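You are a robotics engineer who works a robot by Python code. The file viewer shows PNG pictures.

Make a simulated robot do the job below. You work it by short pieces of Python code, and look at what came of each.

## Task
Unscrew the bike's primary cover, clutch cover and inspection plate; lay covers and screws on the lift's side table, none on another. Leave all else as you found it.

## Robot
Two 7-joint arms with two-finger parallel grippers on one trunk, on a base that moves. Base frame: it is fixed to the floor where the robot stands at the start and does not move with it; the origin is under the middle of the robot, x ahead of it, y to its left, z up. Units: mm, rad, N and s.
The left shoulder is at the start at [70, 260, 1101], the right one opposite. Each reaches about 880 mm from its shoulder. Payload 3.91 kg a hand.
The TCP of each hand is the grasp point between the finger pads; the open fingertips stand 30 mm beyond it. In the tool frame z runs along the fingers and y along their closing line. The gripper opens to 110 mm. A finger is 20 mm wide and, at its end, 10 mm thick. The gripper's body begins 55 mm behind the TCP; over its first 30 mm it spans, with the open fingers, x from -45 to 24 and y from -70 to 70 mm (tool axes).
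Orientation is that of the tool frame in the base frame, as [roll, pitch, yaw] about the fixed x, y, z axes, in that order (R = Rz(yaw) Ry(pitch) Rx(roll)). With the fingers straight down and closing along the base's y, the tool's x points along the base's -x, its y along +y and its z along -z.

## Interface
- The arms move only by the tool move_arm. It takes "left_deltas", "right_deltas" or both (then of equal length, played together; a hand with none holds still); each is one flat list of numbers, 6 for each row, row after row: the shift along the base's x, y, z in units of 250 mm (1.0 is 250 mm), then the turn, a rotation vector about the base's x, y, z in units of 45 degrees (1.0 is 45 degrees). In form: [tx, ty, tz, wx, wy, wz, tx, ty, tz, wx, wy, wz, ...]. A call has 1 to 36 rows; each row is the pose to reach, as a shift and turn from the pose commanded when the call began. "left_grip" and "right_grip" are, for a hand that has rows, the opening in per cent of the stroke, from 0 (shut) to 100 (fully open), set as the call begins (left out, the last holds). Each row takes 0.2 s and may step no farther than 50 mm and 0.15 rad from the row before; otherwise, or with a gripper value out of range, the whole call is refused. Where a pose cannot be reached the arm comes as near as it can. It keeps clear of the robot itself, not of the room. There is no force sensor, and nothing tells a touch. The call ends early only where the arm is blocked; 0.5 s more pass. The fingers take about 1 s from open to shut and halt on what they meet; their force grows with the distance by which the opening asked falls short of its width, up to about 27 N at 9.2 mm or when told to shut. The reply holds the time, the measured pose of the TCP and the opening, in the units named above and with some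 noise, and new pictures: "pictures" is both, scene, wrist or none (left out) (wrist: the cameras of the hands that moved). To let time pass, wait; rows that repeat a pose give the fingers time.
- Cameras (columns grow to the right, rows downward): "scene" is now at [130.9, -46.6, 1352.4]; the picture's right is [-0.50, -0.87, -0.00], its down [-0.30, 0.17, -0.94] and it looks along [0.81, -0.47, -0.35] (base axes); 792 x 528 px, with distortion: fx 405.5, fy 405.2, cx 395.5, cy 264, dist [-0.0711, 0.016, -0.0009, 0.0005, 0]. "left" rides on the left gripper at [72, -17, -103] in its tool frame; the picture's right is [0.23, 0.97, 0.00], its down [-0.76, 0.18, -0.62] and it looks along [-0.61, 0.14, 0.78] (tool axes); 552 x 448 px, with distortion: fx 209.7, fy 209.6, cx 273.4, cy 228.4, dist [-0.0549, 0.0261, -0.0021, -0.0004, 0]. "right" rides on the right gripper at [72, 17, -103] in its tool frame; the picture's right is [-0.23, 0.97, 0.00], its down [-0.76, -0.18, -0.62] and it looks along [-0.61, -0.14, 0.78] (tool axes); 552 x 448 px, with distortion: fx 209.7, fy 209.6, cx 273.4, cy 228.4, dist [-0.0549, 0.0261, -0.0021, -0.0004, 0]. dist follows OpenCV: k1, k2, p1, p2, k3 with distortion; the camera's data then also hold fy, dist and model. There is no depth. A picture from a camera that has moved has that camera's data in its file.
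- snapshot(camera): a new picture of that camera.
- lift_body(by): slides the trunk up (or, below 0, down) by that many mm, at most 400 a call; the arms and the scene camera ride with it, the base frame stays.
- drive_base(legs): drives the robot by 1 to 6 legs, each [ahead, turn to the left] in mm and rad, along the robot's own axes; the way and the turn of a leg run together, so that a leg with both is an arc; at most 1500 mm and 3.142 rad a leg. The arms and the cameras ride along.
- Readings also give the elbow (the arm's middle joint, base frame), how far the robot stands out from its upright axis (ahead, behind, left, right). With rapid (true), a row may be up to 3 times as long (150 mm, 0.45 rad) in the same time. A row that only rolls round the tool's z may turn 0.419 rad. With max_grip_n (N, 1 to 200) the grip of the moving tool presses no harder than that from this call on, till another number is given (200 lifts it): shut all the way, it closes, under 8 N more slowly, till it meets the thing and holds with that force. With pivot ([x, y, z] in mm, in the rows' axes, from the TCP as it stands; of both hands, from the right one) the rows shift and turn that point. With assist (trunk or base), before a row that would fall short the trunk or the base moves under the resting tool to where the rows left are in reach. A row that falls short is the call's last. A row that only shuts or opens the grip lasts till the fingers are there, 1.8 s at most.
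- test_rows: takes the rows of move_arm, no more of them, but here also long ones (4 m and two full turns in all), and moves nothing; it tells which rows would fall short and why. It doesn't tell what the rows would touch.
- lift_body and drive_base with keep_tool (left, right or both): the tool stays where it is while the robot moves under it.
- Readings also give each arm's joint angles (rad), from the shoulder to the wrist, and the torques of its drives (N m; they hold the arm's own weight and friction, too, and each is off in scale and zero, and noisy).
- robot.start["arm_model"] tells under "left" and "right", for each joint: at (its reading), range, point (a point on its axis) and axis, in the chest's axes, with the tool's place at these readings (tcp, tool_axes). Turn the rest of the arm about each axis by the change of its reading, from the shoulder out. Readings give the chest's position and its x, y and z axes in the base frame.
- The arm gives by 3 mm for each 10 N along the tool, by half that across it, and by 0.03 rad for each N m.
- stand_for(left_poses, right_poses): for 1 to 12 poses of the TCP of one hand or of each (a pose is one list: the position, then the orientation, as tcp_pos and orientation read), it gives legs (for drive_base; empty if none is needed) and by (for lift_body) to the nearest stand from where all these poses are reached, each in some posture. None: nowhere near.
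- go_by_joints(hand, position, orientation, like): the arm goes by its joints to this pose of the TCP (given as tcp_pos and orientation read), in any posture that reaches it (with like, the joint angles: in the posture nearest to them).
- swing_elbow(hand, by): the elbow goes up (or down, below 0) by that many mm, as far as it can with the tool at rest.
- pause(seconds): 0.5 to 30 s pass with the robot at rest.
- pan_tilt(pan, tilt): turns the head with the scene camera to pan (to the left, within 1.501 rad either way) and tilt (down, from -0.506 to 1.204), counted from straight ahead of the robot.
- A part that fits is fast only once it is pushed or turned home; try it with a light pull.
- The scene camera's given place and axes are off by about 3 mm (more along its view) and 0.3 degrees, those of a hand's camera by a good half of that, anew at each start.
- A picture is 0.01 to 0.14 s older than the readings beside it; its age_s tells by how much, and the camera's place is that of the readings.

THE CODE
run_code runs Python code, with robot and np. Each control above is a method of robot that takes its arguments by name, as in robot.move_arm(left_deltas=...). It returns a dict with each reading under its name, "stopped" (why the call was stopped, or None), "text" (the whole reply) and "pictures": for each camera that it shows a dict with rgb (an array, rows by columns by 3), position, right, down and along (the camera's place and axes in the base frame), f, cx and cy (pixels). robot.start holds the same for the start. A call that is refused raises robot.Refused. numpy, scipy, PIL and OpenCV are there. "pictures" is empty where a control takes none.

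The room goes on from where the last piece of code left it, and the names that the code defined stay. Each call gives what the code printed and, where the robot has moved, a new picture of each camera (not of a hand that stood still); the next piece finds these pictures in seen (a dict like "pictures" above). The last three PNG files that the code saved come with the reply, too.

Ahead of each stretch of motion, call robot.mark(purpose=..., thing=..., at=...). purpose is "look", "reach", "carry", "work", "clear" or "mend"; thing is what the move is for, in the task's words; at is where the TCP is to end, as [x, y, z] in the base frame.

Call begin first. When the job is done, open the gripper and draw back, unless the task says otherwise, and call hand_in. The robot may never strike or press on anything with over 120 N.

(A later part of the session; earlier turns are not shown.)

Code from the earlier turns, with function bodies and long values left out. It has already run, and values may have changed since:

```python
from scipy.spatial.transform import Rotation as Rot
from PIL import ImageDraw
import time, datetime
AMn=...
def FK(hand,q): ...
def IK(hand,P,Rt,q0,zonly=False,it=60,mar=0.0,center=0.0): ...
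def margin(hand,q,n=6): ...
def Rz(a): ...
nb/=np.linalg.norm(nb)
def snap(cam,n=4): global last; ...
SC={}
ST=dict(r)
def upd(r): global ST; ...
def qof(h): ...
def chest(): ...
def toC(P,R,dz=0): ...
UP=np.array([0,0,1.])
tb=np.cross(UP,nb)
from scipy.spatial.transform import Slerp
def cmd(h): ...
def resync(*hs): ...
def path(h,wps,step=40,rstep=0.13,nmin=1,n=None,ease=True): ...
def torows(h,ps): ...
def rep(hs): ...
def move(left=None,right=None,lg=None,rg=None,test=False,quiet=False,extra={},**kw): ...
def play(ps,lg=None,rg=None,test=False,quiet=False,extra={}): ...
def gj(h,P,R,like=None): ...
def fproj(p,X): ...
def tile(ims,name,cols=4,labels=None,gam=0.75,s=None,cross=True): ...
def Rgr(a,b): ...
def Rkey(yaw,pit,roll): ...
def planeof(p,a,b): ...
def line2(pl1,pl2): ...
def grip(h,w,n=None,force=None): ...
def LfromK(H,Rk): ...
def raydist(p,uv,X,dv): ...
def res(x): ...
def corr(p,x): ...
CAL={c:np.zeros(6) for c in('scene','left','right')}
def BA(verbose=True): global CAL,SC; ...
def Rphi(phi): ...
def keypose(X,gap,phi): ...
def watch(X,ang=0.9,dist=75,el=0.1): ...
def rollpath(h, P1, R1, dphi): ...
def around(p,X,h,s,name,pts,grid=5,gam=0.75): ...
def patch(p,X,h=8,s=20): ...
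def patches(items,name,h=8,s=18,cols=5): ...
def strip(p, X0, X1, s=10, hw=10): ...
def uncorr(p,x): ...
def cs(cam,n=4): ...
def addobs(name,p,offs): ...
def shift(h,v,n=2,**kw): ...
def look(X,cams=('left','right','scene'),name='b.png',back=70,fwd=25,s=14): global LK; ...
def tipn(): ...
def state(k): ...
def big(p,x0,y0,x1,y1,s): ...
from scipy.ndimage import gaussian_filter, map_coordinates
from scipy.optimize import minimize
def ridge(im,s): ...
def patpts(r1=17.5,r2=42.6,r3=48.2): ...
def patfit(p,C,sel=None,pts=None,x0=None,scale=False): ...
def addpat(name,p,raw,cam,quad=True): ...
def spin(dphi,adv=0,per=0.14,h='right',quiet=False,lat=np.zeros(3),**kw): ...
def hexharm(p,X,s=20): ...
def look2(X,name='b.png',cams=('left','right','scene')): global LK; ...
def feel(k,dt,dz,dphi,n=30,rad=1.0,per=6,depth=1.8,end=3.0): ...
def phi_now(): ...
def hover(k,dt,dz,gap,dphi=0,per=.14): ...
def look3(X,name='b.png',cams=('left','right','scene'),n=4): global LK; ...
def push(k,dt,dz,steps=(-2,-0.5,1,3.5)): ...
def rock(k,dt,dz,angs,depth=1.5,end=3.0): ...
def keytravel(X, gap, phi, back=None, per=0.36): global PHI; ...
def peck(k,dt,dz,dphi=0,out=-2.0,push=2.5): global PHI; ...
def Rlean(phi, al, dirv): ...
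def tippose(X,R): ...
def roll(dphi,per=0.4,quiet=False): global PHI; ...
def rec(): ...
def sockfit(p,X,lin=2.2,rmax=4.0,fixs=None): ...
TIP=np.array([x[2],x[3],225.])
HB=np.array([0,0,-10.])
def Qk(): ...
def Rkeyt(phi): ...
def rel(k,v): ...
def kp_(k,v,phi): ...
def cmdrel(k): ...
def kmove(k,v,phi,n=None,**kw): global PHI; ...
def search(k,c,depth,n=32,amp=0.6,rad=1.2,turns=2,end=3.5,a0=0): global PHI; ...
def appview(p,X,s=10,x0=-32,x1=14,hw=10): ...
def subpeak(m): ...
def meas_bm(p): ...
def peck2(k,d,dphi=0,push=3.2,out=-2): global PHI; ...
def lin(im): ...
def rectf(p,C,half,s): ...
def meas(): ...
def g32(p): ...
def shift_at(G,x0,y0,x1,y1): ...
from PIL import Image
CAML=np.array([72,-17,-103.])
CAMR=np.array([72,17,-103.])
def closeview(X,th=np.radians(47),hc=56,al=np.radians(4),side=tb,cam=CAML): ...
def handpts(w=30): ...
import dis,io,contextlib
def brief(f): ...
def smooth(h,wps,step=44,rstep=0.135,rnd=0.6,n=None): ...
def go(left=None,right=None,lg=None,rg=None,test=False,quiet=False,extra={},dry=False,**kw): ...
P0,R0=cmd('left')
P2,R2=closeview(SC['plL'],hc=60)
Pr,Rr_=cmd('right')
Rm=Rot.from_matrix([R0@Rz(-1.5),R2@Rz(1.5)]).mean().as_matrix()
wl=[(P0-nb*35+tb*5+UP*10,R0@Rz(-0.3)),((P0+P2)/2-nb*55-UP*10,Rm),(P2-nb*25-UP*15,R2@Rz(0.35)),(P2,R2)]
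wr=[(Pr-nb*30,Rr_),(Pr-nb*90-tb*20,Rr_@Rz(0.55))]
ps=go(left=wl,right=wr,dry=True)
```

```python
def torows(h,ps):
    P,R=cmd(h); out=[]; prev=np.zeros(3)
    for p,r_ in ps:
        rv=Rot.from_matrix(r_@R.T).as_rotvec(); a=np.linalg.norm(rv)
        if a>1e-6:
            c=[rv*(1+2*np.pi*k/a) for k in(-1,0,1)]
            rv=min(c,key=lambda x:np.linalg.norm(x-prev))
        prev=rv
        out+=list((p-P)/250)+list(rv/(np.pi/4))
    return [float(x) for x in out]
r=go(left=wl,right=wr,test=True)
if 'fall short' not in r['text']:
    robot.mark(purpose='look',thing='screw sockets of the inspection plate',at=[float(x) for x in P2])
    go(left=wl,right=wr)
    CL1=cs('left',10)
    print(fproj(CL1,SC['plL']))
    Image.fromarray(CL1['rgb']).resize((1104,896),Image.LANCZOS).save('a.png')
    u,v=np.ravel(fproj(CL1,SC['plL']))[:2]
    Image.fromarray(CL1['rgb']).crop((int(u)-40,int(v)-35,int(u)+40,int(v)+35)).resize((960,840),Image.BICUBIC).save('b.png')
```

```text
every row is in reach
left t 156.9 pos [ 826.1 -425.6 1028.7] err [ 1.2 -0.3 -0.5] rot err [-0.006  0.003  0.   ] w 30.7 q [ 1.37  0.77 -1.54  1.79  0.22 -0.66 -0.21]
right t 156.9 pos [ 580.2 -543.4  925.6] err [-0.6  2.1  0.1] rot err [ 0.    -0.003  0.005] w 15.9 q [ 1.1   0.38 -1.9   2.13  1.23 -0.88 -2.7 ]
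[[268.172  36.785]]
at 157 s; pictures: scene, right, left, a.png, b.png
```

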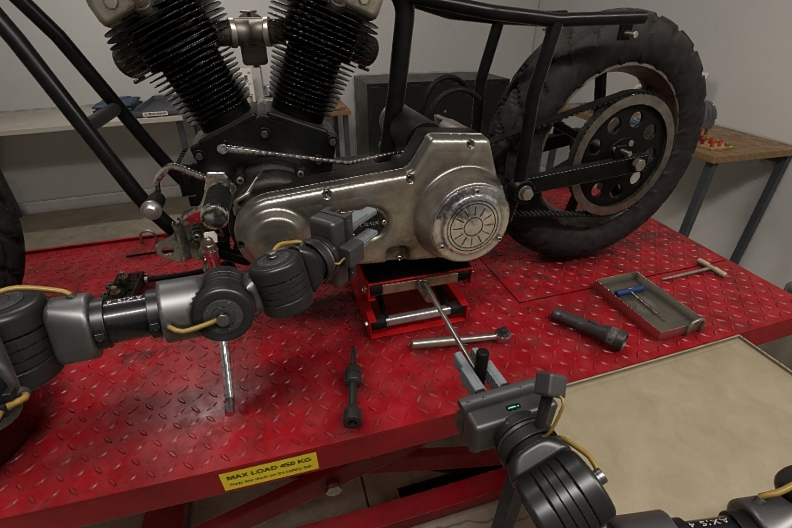

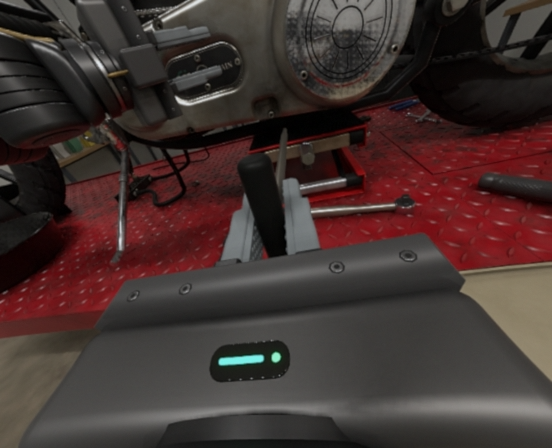

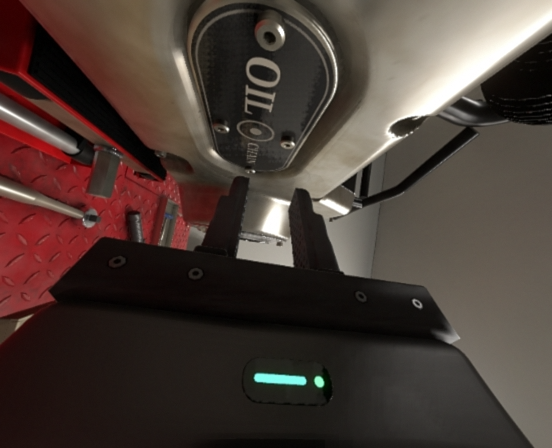

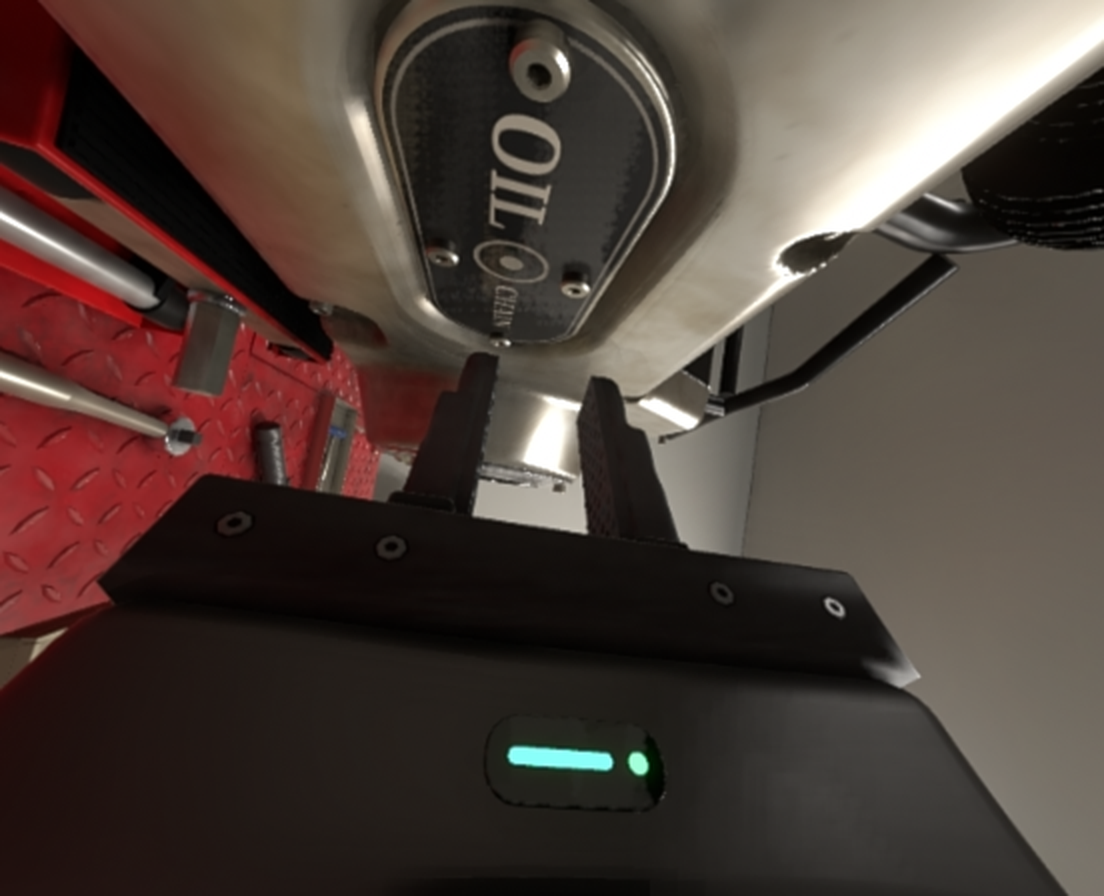

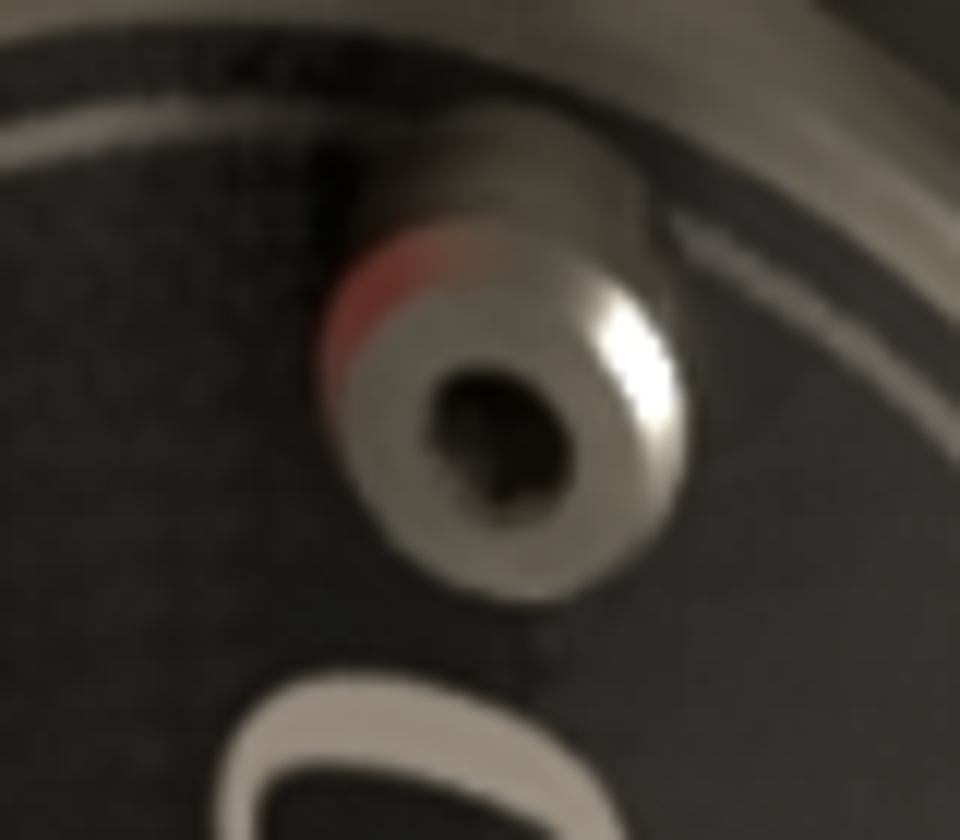

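```python
def rectv(p,X,half=7,res=0.02,order=3):
    g=np.arange(-half,half+1e-9,res); tt,zz=np.meshgrid(-g,-g)
    W=X+tt[...,None]*tb+zz[...,None]*UP
    uv=fproj(p,W.reshape(-1,3))
    im=np.stack([map_coordinates(p['rgb'][...,c].astype(float),[uv[:,1],uv[:,0]],order=order,mode='nearest') for c in range(3)],-1).reshape(len(g),len(g),3)
    return np.clip(im,0,255)
def gridim(im,half=7,res=0.02,gain=1.0,step=1):
    I=Image.fromarray(np.clip(im*gain,0,255).astype(np.uint8)); d=ImageDraw.Draw(I); N=im.shape[0]
    for m in np.arange(-int(half),int(half)+1,step):
        x=(m+half)/res
        d.line([(x,0),(x,10)],fill=(0,255,0)); d.line([(0,x),(10,x)],fill=(0,255,0)); d.text((x+2,10),str(m),fill=(0,255,0)); d.text((12,x),str(m),fill=(0,255,0))
        for m2 in np.arange(-int(half),int(half)+1,step):
            y=(m2+half)/res; d.ellipse([x-1,y-1,x+1,y+1],fill=(0,255,255))
    return I
gridim(rectv(CL1,SC['plL']),gain=1.6).save('a.png')
```

```text
at 157 s; pictures: a.png
```

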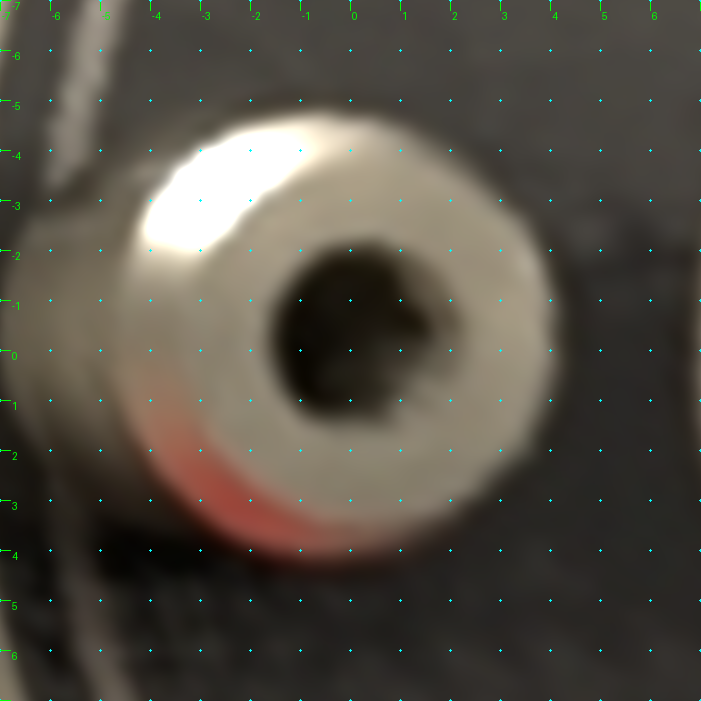

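```python
I=Image.fromarray(np.clip(CL1['rgb']*1.3,0,255).astype(np.uint8)).resize((1380,1120),Image.LANCZOS); d=ImageDraw.Draw(I)
for k,X in SC.items():
    u,v=fproj(CL1,X)[0]; print(k,round(u,1),round(v,1),(X@nb).round(1))
    x,y=(u+.5)*2.5,(v+.5)*2.5; d.ellipse([x-22,y-22,x+22,y+22],outline=(0,255,0)); d.text((x+22,y),k,fill=(0,255,0))
I.crop((0,0,1380,700)).save('a.png')
```

```text
topmid 410.1 114.3 829.4
plL 268.2 36.8 822.1
plR 248.9 170.8 822.2
plT 286.3 144.5 822.1
plB 220.6 129.1 822.0
botmid 160.0 154.2 830.8
botfront -171.3 -229.4 828.7
front 243.4 428.5 829.9
topcorner 315.4 194.1 829.1
toprear 321.5 215.0 829.1
dT 278.6 245.4 766.8
dL 208.2 232.3 767.4
dR 217.5 235.5 766.5
rear 266.8 207.2 836.3
c1 235.9 238.2 767.0
c2 235.1 237.5 767.0
c3 215.7 234.6 766.8
c4 255.0 241.4 766.9
at 157 s; pictures: a.png
```

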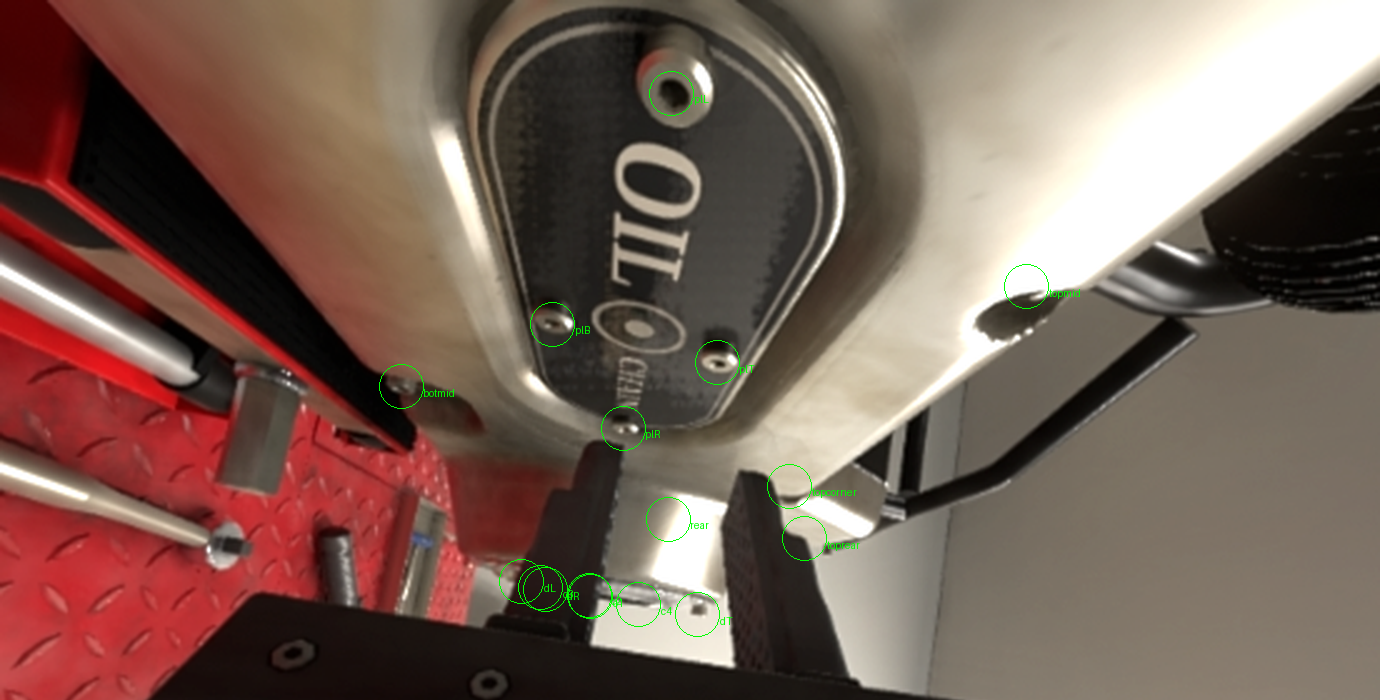

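```python
DC=np.array([831.5,-624.4,1008.7])
def envdist(W):
    W=np.atleast_2d(W); n=W@nb; t=W@tb; z=W[:,2]
    def box(lo,hi):
        q=np.c_[n,t,z]; d=np.maximum(np.array(lo)-q,q-np.array(hi)); return np.linalg.norm(np.maximum(d,0),axis=1)+np.minimum(d.max(1),0)
    def cyl(C,r,n0,n1=2000):
        d=np.c_[np.hypot(t-C@tb,z-C[2])-r,np.maximum(n0-n,n-n1)]; return np.linalg.norm(np.maximum(d,0),axis=1)+np.minimum(d.max(1),0)
    D={'face':box([820,-810,912],[1100,-270,1155]),'derby':cyl(DC,80,766),'dome':cyl(DC,92,795),
       'jack':box([822,-790,723],[1100,-520,886]),'hex':cyl(np.array([844,-557,852.]),14,784),
       'peg':cyl(np.array([776,-216,1096.]),22,748),'deck':z-725}
    return D
def clear(P,R,w=30,pts=None):
    W=(handpts(w) if pts is None else pts)@R.T+P; D=envdist(W); k=min(D,key=lambda k:D[k].min()); return round(float(D[k].min()),1),k
for be in(0,10,20,30,40,60,90,-20,-45):
  for th in(42,50):
    side=tb*np.cos(np.radians(be))+UP*np.sin(np.radians(be))
    for hc in range(45,110,2):
        P,R=closeview(SC['botmid'],th=np.radians(th),hc=hc,side=side)
        if clear(P,R,0)[0]>10: break
    print(be,th,hc,round(hc/np.cos(np.radians(th-4))),P.round(),clear(P,R,0))
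```

```text
0 42 109 138 [ 807. -546.  944.] (0.2, 'derby')
0 50 97 140 [ 800. -534.  944.] (10.3, 'derby')
10 42 109 138 [ 807. -548.  938.] (2.6, 'derby')
10 50 95 137 [ 803. -538.  939.] (10.2, 'derby')
20 42 103 131 [ 814. -553.  929.] (10.1, 'dome')
20 50 85 122 [ 814. -548.  931.] (11.4, 'derby')
30 42 81 103 [ 837. -565.  912.] (10.6, 'dome')
30 50 69 99 [ 831. -561.  915.] (10.1, 'derby')
40 42 79 100 [ 839. -563.  901.] (10.7, 'derby')
40 50 69 99 [ 831. -558.  906.] (10.1, 'derby')
60 42 101 128 [ 815. -544.  898.] (12.0, 'hex')
60 50 79 114 [ 819. -544.  898.] (10.5, 'hex')
90 42 103 131 [ 811. -525.  885.] (10.3, 'derby')
90 50 105 151 [ 792. -527.  911.] (11.4, 'derby')
-20 42 109 138 [ 806. -538.  956.] (0.2, 'derby')
-20 50 97 140 [ 800. -526.  952.] (10.8, 'derby')
-45 42 109 138 [ 805. -523.  966.] (3.1, 'derby')
-45 50 93 134 [ 803. -517.  960.] (10.6, 'derby')
at 157 s; pictures: none, as the robot has not moved
```

```python
P0,R0=cmd('left'); P2,R2=closeview(SC['dL'],th=np.radians(45),hc=60)
wl=[(P0-nb*55-tb*20,R0),(P2-nb*18+tb*70,R2),(P2,R2)]
Pr,Rr_=cmd('right'); wr=[(Pr-nb*25-UP*45-tb*30,Rr_)]
ps=go(left=wl,right=wr,dry=True)
for (P,R),(Q,S) in list(zip(ps['left'],ps['right'])):
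    W=handpts()@R.T+P
    kk=Q+S@np.array([0,14,225.]); sh=np.r_[np.linspace(Q,kk,20),handpts(16)@S.T+Q]
    print(P.round(),clear(P,R),np.linalg.norm(W[:,None]-sh[None],axis=2).min().round())
r=go(left=wl,right=wr,test=True); print(ST['right_elbow'])
```

```text
[ 794. -440. 1029.] (44.7, 'face') 111.0
[ 774. -464. 1025.] (62.7, 'derby') 95.0
[ 771. -500. 1015.] (39.6, 'derby') 66.0
[ 771. -538. 1003.] (22.7, 'derby') 41.0
[ 774. -575.  995.] (23.7, 'derby') 35.0
[ 784. -610.  993.] (17.0, 'derby') 40.0
[ 795. -642.  993.] (8.4, 'derby') 46.0
every row is in reach
[300.0, -824.9, 929.8]
at 157 s; pictures: scene
```

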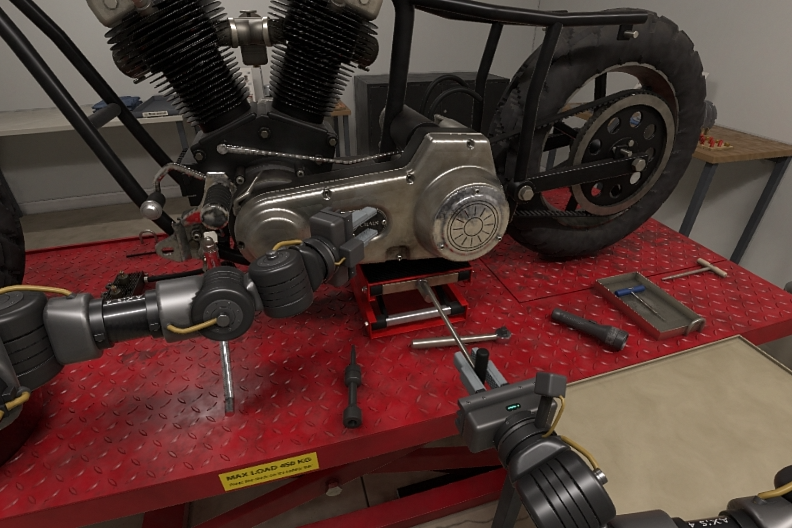

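```python
wr=[(Pr-nb*25-UP*35-tb*30,Rr_)]
robot.mark(purpose='look',thing='screw socket of the clutch cover',at=[float(x) for x in P2])
go(left=wl,right=wr,n=9)
CL2=cs('left',10)
Image.fromarray(CL2['rgb']).resize((1104,896),Image.LANCZOS).save('a.png')
gridim(rectv(CL2,SC['dL']),gain=1.3).save('b.png')
u,v=np.ravel(fproj(CL2,SC['dL']))[:2]
Image.fromarray(CL2['rgb']).crop((int(u)-40,int(v)-35,int(u)+40,int(v)+35)).resize((960,840),Image.BICUBIC).save('c.png')
print(ST['right_elbow'])
```

```text
left t 159.2 pos [ 796.5 -640.8  992.2] err [ 1.2  1.2 -0.7] rot err [-0.003  0.003 -0.004] w 30.7 q [ 1.3   0.19 -1.54  1.31  0.34 -0.77 -0.35]
right t 159.2 pos [ 558.4 -576.5  889.2] err [-0.4  1.3 -1.3] rot err [ 0.    -0.002  0.003] w 15.9 q [ 1.06  0.48 -1.96  2.14  1.23 -0.75 -2.66]
[264.9, -849.2, 923.6]
at 159 s; pictures: scene, right, left, a.png, b.png, c.png
```

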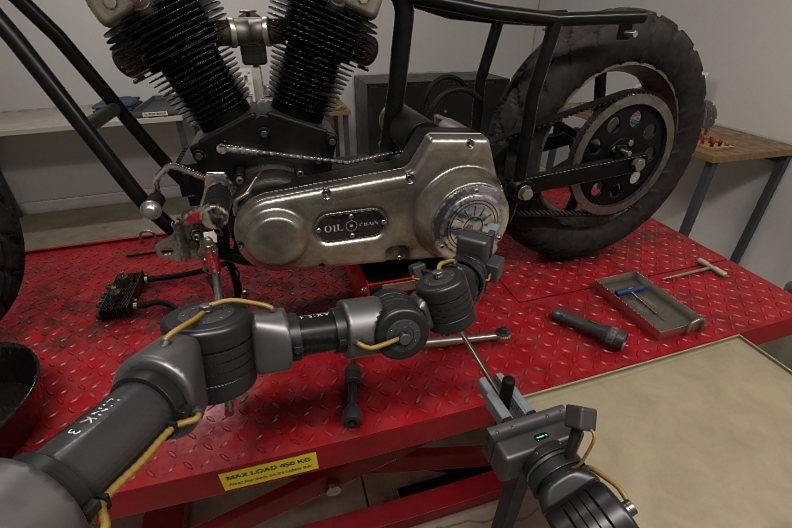

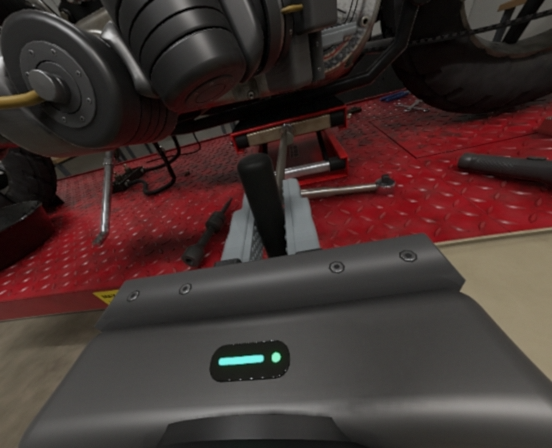

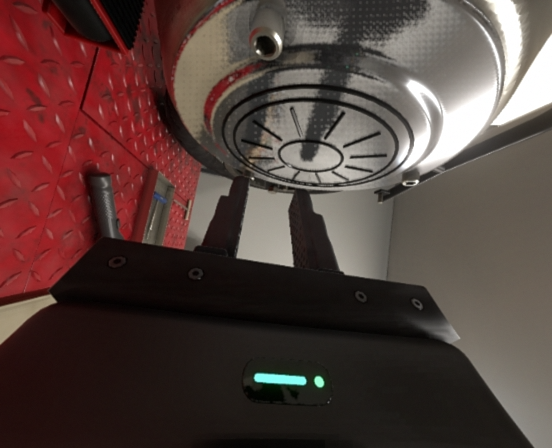

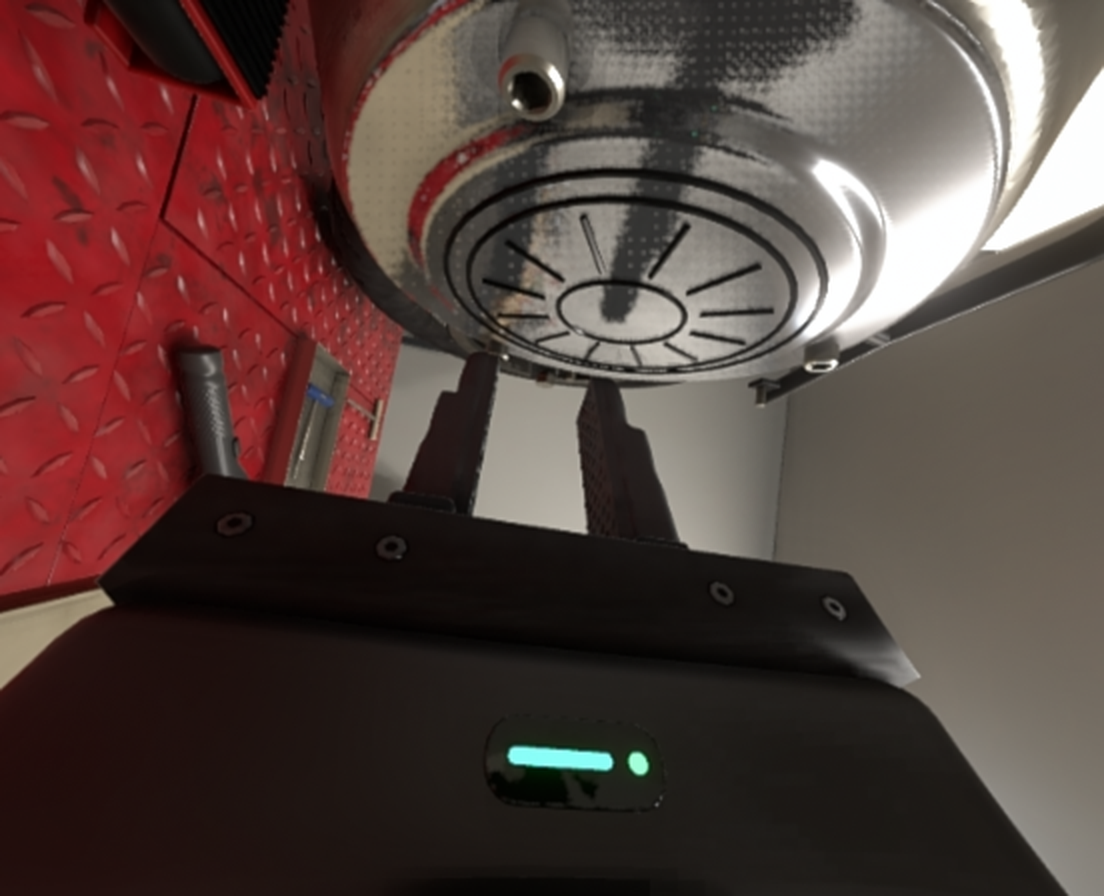

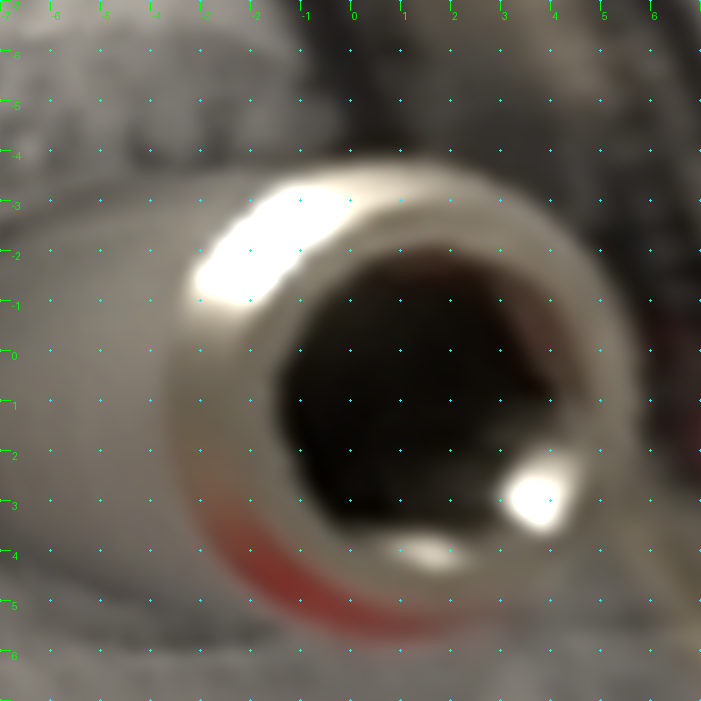

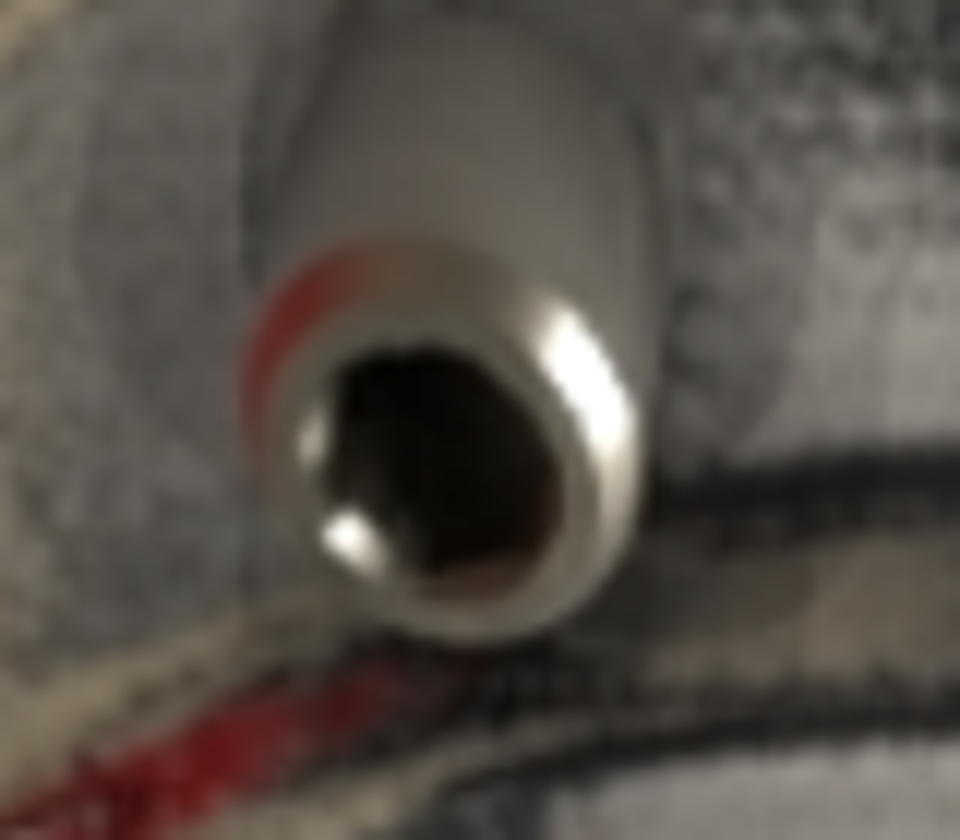

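```python
brief(FK); brief(chest); brief(toC); brief(margin); brief(Qk) if callable(Qk) else print(Qk); brief(Rkeyt); brief(kp_); brief(Rphi)
print(AMn['left'] if 'left' in AMn else AMn)
print(CAL)
```

```text
FK : AMn hand binary_sub ->m; np eye 3 () ->R; np zeros 3 () ->t; np zeros (7, 3) () ->pts; np zeros (7, 3) () ->axs; range 7 () get_iter for_iter ->i; R, m 'pt' binary_sub i binary_sub binary_op:@ t binary_op:+ pts, i ->; R, m 'ax' binary_sub i binary_sub binary_op:@ axs, i ->; rod m 'ax' binary_sub i binary_sub q, i binary_sub m 'at' binary_sub i binary_sub binary_op:- () ->D, t; R, m 'pt' binary_sub i binary_sub D, m 'pt' binary_sub i binary_sub binary_op:@ binary_op:- binary_op:@ binary_op:+ ->t, R; D binary_op:@ ->R; jump_backw end_for R, m 'tcp' binary_sub binary_op:@ t binary_op:+ R, m 'ta' binary_sub binary_op:@ pts, axs build_tupl return_val 

chest : np array ST 'chest position' binary_sub float () np array ST 'chest axes' binary_sub () T build_tupl return_val 

toC : chest () unpack_seq ->o, A; A T np array P float () o binary_op:- np array 0 0 dz build_list () binary_op:- binary_op:@ A T R binary_op:@ build_tupl return_val 

margin : AMn hand binary_sub 'rg' binary_sub ->r; np minimum q, r None None build_slic 0 build_tupl binary_sub binary_op:- r None None build_slic 1 build_tupl binary_sub q binary_op:- () None n binary_sli min () return_val 

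Qk : TIP HB binary_op:- ->a, a; np linalg norm a () binary_op:/= ->a; np cross build_list (0, 0, 1.0) list_exten a () ->c; np linalg norm c () ->s; s 1e-06 compare_op:bool(>) pop_jump_i rod c, s binary_op:/ np arcsin s () () return_val np eye 3 () return_val 

Rkeyt : Rphi phi () Qk () T binary_op:@ return_val 

kp_ : tippose rel k, v () Rkeyt phi () () return_val 

Rphi : Rcu Rz phi () binary_op:@ return_val 

{'ax': [array([ 0., -1.,  0.]), array([-0.944,  0.   ,  0.33 ]), array([-0.32 ,  0.234, -0.918]), array([ 0.688,  0.723, -0.056]), array([-0.108,  0.026, -0.994]), array([0.231, 0.973, 0.   ]), array([ 0., -0.,  1.])], 'pt': array([[ 69.9, 188. ,   0. ],
       [ 69.9, 260.4,   0. ],
       [106.2, 233.9, 104.2],
       [211.3, 151.8, 335.2],
       [381.1,  -9.2, 343.8],
       [456.1, -27. , 335.2],
       [456.1, -27. , 280.2]]), 'at': array([ 2.806, -0.236, -2.41 ,  1.263, -0.53 ,  1.46 , -2.908]), 'tcp': array([456.1, -27. , 145.2]), 'ta': array([[-1.   , -0.001, -0.   ],
       [-0.001,  1.   ,  0.   ],
       [ 0.   ,  0.   , -1.   ]]), 'rg': array([[-1.152,  2.967],
       [-0.401,  2.566],
       [-2.566,  2.566],
       [ 0.035,  2.513],
       [-1.466,  1.466],
       [-2.007,  2.007],
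       [-3.002,  3.002]])}
{'scene': array([-0.436,  0.397,  2.663, -0.006,  0.004,  0.002]), 'left': array([ 1.974, -0.318,  2.006,  0.001,  0.001,  0.005]), 'right': array([-0.244,  0.089, -3.973, -0.004,  0.001, -0.001])}
at 159 s; pictures: none, as the robot has not moved
```

```python
def FKb(hand,q):
    P,R,pts,axs=FK(hand,q); o,A=chest(); return A@P+o,A@R,pts@A.T+o
CAX={'left':np.array([[0.23,0.97,0],[-0.76,0.18,-0.62],[-0.61,0.14,0.78]]),'right':np.array([[-0.23,0.97,0],[-0.76,-0.18,-0.62],[-0.61,-0.14,0.78]])}
def pix(hand,P,R,X):
    c=(np.atleast_2d(X)-P)@R-(CAML if hand=='left' else CAMR); c=c@CAX[hand].T; zc=np.maximum(c[:,2],1)
    x,y=c[:,0]/zc,c[:,1]/zc; r2=np.minimum(x*x+y*y,4); f=1-0.0549*r2+0.0261*r2*r2
    return np.c_[273.4+209.7*x*f,228.4+209.6*y*f]
def segd(W,a,b):
    d=b-a; s=np.clip((W-a)@d/(d@d),0,1); return np.linalg.norm(W-a-s[:,None]*d,axis=1)
def densepts(w):
    p=[]
    for sy in(-1,1):
        for zz in(30,15,0,-20,-40):
            for sx in(-10,10): p+=[[sx,sy*w/2,zz],[sx,sy*(w/2+(10 if zz>0 else 18)),zz]]
    for x in(-45,-22,0,24):
        for y in np.linspace(-70,70,9):
            for zz in(-55,-85): p.append([x,y,zz])
    for x in(30,55,75,95):
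        for y in(-40,-17,8):
            for zz in(-88,-110,-135): p.append([x,y,zz])
    for a in np.arange(10)*np.pi/5:
        for zz in(-100,-130,-160,-190,-220): p.append([52*np.cos(a),52*np.sin(a),zz])
    return np.array(p,float)
DP0=densepts(0)
def watchcost(q,X,Lk,amax,corr_=True,det=False,hand='left',cl=10):
    P,R,pts=FKb(hand,q); W=DP0@R.T+P
    uv=pix(hand,P,R,np.array([X,X+tb,X+UP])); J=(uv[1:]-uv[0]); s=np.linalg.svd(J,compute_uv=False); u,v=uv[0]
    C=P+R@CAML; ang=np.degrees(np.arccos((X-C)@nb/np.linalg.norm(X-C)))
    fa=np.linspace(pts[3],pts[5],8)
    e=min(min(d.min() for d in envdist(W).values()),min(d.min() for d in envdist(fa).values())-60)
    ck=min(segd(W,X,X-nb*Lk).min()-6,segd(fa,X,X-nb*Lk).min()-66)
    ch=min(segd(W,X-nb*(Lk+0),X-nb*(Lk+40)).min()-50,segd(W,X-nb*(Lk+100),X-nb*(Lk+260)).min()-105,segd(fa,X-nb*(Lk+100),X-nb*(Lk+260)).min()-165)
    mg=margin(hand,q,7)
    occ=min(v-160,max(95-abs(u-270),v-210))
    pen=max(0,cl-e)+max(0,ang-amax)+0.3*(max(0,35-v)+max(0,45-u)+max(0,u-505)+max(0,occ))+100*max(0,0.2-mg)
    if corr_: pen+=max(0,12-ck)+max(0,15-ch)
    c=1/s[1]+0.3/s[0]+0.05*pen
    if det: return dict(mmpx=(1/s).round(2),uv=(round(u),round(v)),ang=round(ang),env=round(e),key=round(ck),hand=round(ch),mg=round(mg,2),P=P.round(),z=R[:,2].round(2),x=R[:,0].round(2),elbow=pts[3].round(),pen=round(pen,2))
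    return c
def bestwatch(X,Lk=225,amax=50,corr_=True,tries=10,q0=None,seed=0):
    rg=np.random.default_rng(seed); res=[]; q0=qof('left') if q0 is None else q0
    for i in range(tries):
        P,R=watch(X,rg.uniform(0.7,1.4),rg.uniform(50,80),rg.uniform(-0.4,0.6)); R=R@Rz(rg.uniform(-np.pi,np.pi))
        Pc,Rc_=toC(P,R); q=IK('left',Pc,Rc_,np.r_[q0[:6],0])
        if q is None: continue
        r=minimize(watchcost,q,args=(X,Lk,amax,corr_),method='Nelder-Mead',options=dict(maxfev=900,xatol=1e-3,fatol=1e-3,initial_simplex=np.r_[[q],q+0.08*np.eye(7)]))
        res.append((r.fun,r.x))
    res.sort(key=lambda a:a[0]); return res
t0=time.time(); RW=bestwatch(SC['botmid'],tries=10); print(time.time()-t0)
for c,q in RW: print(round(c,2),q.round(2),watchcost(q,SC['botmid'],225,50,det=True))
```

```text
4.625059127807617
0.38 [ 0.97  0.29 -1.35  1.09  0.49  0.04 -2.  ] {'mmpx': array([0.16, 0.33]), 'uv': (47, 40), 'ang': 24, 'env': 10, 'key': 17, 'hand': 15, 'mg': np.float64(0.69), 'P': array([ 818., -573.,  879.]), 'z': array([ 0.55, -0.81,  0.2 ]), 'x': array([-0.04,  0.22,  0.97]), 'elbow': array([ 562., -161.,  895.]), 'pen': 0.0}
0.38 [ 1.71  0.39 -2.36  1.37  0.05 -0.15 -1.6 ] {'mmpx': array([0.15, 0.34]), 'uv': (45, 37), 'ang': 30, 'env': 10, 'key': 28, 'hand': 46, 'mg': np.float64(0.2), 'P': array([ 822., -494.,  840.]), 'z': array([ 0.42, -0.72, -0.55]), 'x': array([-0.13, -0.65,  0.75]), 'elbow': array([ 624., -136., 1128.]), 'pen': 0.0}
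0.46 [ 1.64  0.5  -2.21  1.46  0.11 -0.1  -1.54] {'mmpx': array([0.19, 0.4 ]), 'uv': (45, 35), 'ang': 37, 'env': 30, 'key': 37, 'hand': 15, 'mg': np.float64(0.36), 'P': array([ 789., -502.,  860.]), 'z': array([ 0.33, -0.83, -0.45]), 'x': array([ 0.02, -0.47,  0.88]), 'elbow': array([ 625.,  -98., 1106.]), 'pen': np.float64(0.0)}
0.48 [ 1.4   0.35 -2.22  1.31  0.66 -0.5  -1.65] {'mmpx': array([0.21, 0.41]), 'uv': (74, 35), 'ang': 22, 'env': 10, 'key': 20, 'hand': 15, 'mg': np.float64(0.35), 'P': array([ 805., -545.,  854.]), 'z': array([ 0.62, -0.78, -0.05]), 'x': array([-0.06, -0.11,  0.99]), 'elbow': array([ 615., -153., 1021.]), 'pen': 0.0}
0.49 [ 1.24  0.6  -1.49  1.36  0.22  0.36  0.83] {'mmpx': array([0.22, 0.42]), 'uv': (505, 49), 'ang': 50, 'env': 19, 'key': 28, 'hand': 26, 'mg': np.float64(1.0), 'P': array([ 784., -512.,  978.]), 'z': array([ 0.12, -0.98,  0.13]), 'x': array([ 0.51, -0.05, -0.86]), 'elbow': array([606., -60., 994.]), 'pen': 0.0}
0.65 [ 0.95  0.23 -0.41  1.6  -0.47 -0.8   1.25] {'mmpx': array([0.27, 0.57]), 'uv': (505, 37), 'ang': 35, 'env': 10, 'key': 74, 'hand': 51, 'mg': np.float64(0.63), 'P': array([ 834., -508., 1071.]), 'z': array([ 0.71, -0.7 , -0.09]), 'x': array([-0.36, -0.25, -0.9 ]), 'elbow': array([ 568., -168.,  907.]), 'pen': np.float64(0.0)}
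1.02 [ 1.81  0.39 -2.44  1.37  0.17  0.15 -0.95] {'mmpx': array([0.25, 0.37]), 'uv': (81, 35), 'ang': 54, 'env': 16, 'key': 12, 'hand': 15, 'mg': np.float64(0.13), 'P': array([ 789., -510.,  888.]), 'z': array([ 0.18, -0.82, -0.54]), 'x': array([ 0.39, -0.45,  0.8 ]), 'elbow': array([ 620., -134., 1163.]), 'pen': np.float64(11.39)}
1.07 [ 1.18  0.42 -1.88  1.24  0.77 -0.04  0.02] {'mmpx': array([0.27, 0.57]), 'uv': (488, 36), 'ang': 58, 'env': 40, 'key': 12, 'hand': 15, 'mg': np.float64(0.68), 'P': array([ 780., -545.,  883.]), 'z': array([ 0.41, -0.89,  0.2 ]), 'x': array([ 0.9 ,  0.37, -0.21]), 'elbow': array([ 597., -123.,  956.]), 'pen': np.float64(8.39)}
1.43 [ 1.46  0.61 -1.51  1.66 -0.4  -0.42  0.19] {'mmpx': array([0.53, 0.85]), 'uv': (305, 35), 'ang': 58, 'env': 34, 'key': 12, 'hand': 15, 'mg': np.float64(0.86), 'P': array([ 783., -507.,  961.]), 'z': array([ 0.49, -0.78, -0.39]), 'x': array([ 0.82,  0.56, -0.1 ]), 'elbow': array([ 620.,  -62., 1067.]), 'pen': np.float64(8.39)}
1.52 [ 1.5   0.48 -1.42  1.4  -0.68 -0.24  0.28] {'mmpx': array([0.41, 0.78]), 'uv': (315, 35), 'ang': 62, 'env': 13, 'key': 12, 'hand': 15, 'mg': np.float64(0.78), 'P': array([ 804., -532.,  958.]), 'z': array([ 0.39, -0.74, -0.55]), 'x': array([ 0.8 ,  0.56, -0.18]), 'elbow': array([ 625., -114., 1081.]), 'pen': np.float64(12.3)}
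at 159 s; pictures: none, as the robot has not moved
```

```python
for k in ['dL','dT','dR']:
    RW=bestwatch(SC[k],tries=14,amax=40)
    print(k)
    for c,q in RW[:5]: print(round(c,2),q.round(2),watchcost(q,SC[k],225,40,det=True))
    if k=='dL': RWdL=RW
Rr=cs('right',8); print(HB,TIP)
Image.fromarray(Rr['rgb']).crop((244,100,324,200)).resize((800,1000),Image.BICUBIC).save('a.png')
```

```text
dL
0.21 [ 1.65  0.2  -2.37  1.22  0.42 -0.19 -1.07] {'mmpx': array([0.1 , 0.18]), 'uv': (46, 35), 'ang': 40, 'env': 19, 'key': 13, 'hand': 40, 'mg': np.float64(0.2), 'P': array([ 778., -625.,  907.]), 'z': array([ 0.33, -0.92, -0.22]), 'x': array([ 0.19, -0.17,  0.97]), 'elbow': array([ 614., -209., 1109.]), 'pen': np.float64(0.01)}
0.27 [ 1.47  0.19 -2.27  0.97  0.6  -0.   -1.59] {'mmpx': array([0.12, 0.23]), 'uv': (45, 88), 'ang': 36, 'env': 10, 'key': 16, 'hand': 78, 'mg': np.float64(0.3), 'P': array([ 801., -625.,  899.]), 'z': array([ 0.28, -0.96, -0.06]), 'x': array([-0.28, -0.14,  0.95]), 'elbow': array([ 609., -212., 1044.]), 'pen': 0.0}
0.41 [ 0.92  0.22 -0.77  1.56  0.37 -0.57  1.35] {'mmpx': array([0.19, 0.36]), 'uv': (505, 35), 'ang': 34, 'env': 10, 'key': 33, 'hand': 48, 'mg': np.float64(0.62), 'P': array([ 831., -524., 1080.]), 'z': array([ 0.8 , -0.54,  0.24]), 'x': array([-0.31, -0.73, -0.61]), 'elbow': array([ 557., -177.,  892.]), 'pen': 0.0}
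0.42 [ 1.67  0.37 -2.25  1.39  0.16 -0.12 -1.84] {'mmpx': array([0.14, 0.38]), 'uv': (45, 35), 'ang': 40, 'env': 33, 'key': 40, 'hand': 73, 'mg': np.float64(0.32), 'P': array([ 780., -559.,  880.]), 'z': array([ 0.32, -0.86, -0.41]), 'x': array([-0.36, -0.51,  0.78]), 'elbow': array([ 624., -148., 1117.]), 'pen': 0.0}
0.49 [ 0.98  0.29 -0.69  1.57 -0.17 -0.39  1.19] {'mmpx': array([0.17, 0.43]), 'uv': (505, 35), 'ang': 35, 'env': 11, 'key': 40, 'hand': 56, 'mg': np.float64(0.69), 'P': array([ 793., -562., 1088.]), 'z': array([ 0.54, -0.82,  0.18]), 'x': array([-0.2 , -0.33, -0.92]), 'elbow': array([ 574., -155.,  914.]), 'pen': 0.0}
dT
0.29 [ 1.69  0.04 -2.36  1.07  0.65 -0.36 -0.92] {'mmpx': array([0.13, 0.25]), 'uv': (45, 35), 'ang': 38, 'env': 13, 'key': 12, 'hand': 22, 'mg': np.float64(0.2), 'P': array([ 769., -693., 1033.]), 'z': array([ 0.36, -0.92,  0.14]), 'x': array([0.14, 0.2 , 0.97]), 'elbow': array([ 595., -264., 1124.]), 'pen': 0.0}
0.31 [ 1.69  0.24 -1.83  1.26 -0.2  -0.09 -1.34] {'mmpx': array([0.13, 0.26]), 'uv': (45, 35), 'ang': 40, 'env': 10, 'key': 23, 'hand': 29, 'mg': np.float64(0.65), 'P': array([ 765., -657., 1004.]), 'z': array([ 0.3 , -0.89, -0.35]), 'x': array([ 0.12, -0.33,  0.94]), 'elbow': array([ 614., -200., 1136.]), 'pen': 0.0}
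0.32 [ 1.2  -0.11 -0.56  1.18  0.19 -0.73  0.82] {'mmpx': array([0.14, 0.28]), 'uv': (502, 35), 'ang': 25, 'env': 18, 'key': 12, 'hand': 45, 'mg': np.float64(0.29), 'P': array([ 847., -631., 1179.]), 'z': array([ 0.82, -0.56,  0.08]), 'x': array([-0.19, -0.41, -0.89]), 'elbow': array([ 554., -307.,  988.]), 'pen': 0.0}
0.35 [ 1.55  0.26 -1.67  1.27 -0.15 -0.2  -1.64] {'mmpx': array([0.15, 0.3 ]), 'uv': (45, 58), 'ang': 35, 'env': 10, 'key': 29, 'hand': 32, 'mg': np.float64(0.67), 'P': array([ 769., -661., 1003.]), 'z': array([ 0.36, -0.9 , -0.24]), 'x': array([-0.03, -0.27,  0.96]), 'elbow': array([ 617., -193., 1090.]), 'pen': 0.0}
0.38 [ 1.26  0.04 -0.67  1.23 -0.   -0.81  1.47] {'mmpx': array([0.19, 0.33]), 'uv': (505, 35), 'ang': 40, 'env': 11, 'key': 35, 'hand': 66, 'mg': np.float64(0.44), 'P': array([ 859., -603., 1180.]), 'z': array([ 0.82, -0.58,  0.02]), 'x': array([-0.41, -0.61, -0.68]), 'elbow': array([ 584., -261., 1007.]), 'pen': 0.0}
dR
0.42 [ 1.06 -0.09 -0.62  1.1  -0.32 -0.3   0.24] {'mmpx': array([0.17, 0.36]), 'uv': (505, 35), 'ang': 33, 'env': 30, 'key': 12, 'hand': 21, 'mg': np.float64(0.31), 'P': array([ 757., -723., 1044.]), 'z': array([ 0.41, -0.91,  0.03]), 'x': array([ 0.35,  0.13, -0.93]), 'elbow': array([ 541., -293.,  940.]), 'pen': 0.0}
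0.47 [ 1.72  0.03 -2.26  1.2   0.01 -0.24 -1.19] {'mmpx': array([0.2 , 0.41]), 'uv': (56, 35), 'ang': 35, 'env': 42, 'key': 37, 'hand': 15, 'mg': np.float64(0.3), 'P': array([ 744., -686.,  906.]), 'z': array([ 0.38, -0.82, -0.42]), 'x': array([ 0.01, -0.45,  0.89]), 'elbow': array([ 591., -270., 1137.]), 'pen': np.float64(0.0)}
0.53 [ 1.29 -0.   -1.83  0.82  0.34 -0.38 -1.97] {'mmpx': array([0.25, 0.46]), 'uv': (169, 35), 'ang': 36, 'env': 10, 'key': 28, 'hand': 65, 'mg': np.float64(0.4), 'P': array([ 811., -695.,  888.]), 'z': array([ 0.65, -0.76, -0.05]), 'x': array([-0.24, -0.27,  0.93]), 'elbow': array([ 568., -282.,  987.]), 'pen': 0.0}
0.58 [ 1.67  0.02 -2.36  1.29  0.29 -0.53 -1.31] {'mmpx': array([0.23, 0.51]), 'uv': (45, 35), 'ang': 29, 'env': 73, 'key': 55, 'hand': 15, 'mg': np.float64(0.21), 'P': array([ 720., -690.,  900.]), 'z': array([ 0.45, -0.86, -0.22]), 'x': array([-0.11, -0.29,  0.95]), 'elbow': array([ 590., -275., 1116.]), 'pen': 0.0}
0.61 [ 0.97  0.07 -0.77  1.35  0.16 -0.23  1.19] {'mmpx': array([0.22, 0.54]), 'uv': (505, 35), 'ang': 36, 'env': 10, 'key': 64, 'hand': 51, 'mg': np.float64(0.48), 'P': array([ 785., -632., 1091.]), 'z': array([ 0.57, -0.74,  0.35]), 'x': array([-0.26, -0.57, -0.78]), 'elbow': array([ 549., -234.,  905.]), 'pen': 0.0}
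[  0.   0. -10.] [ -0.358   8.302 225.   ]
at 159 s; pictures: a.png
```

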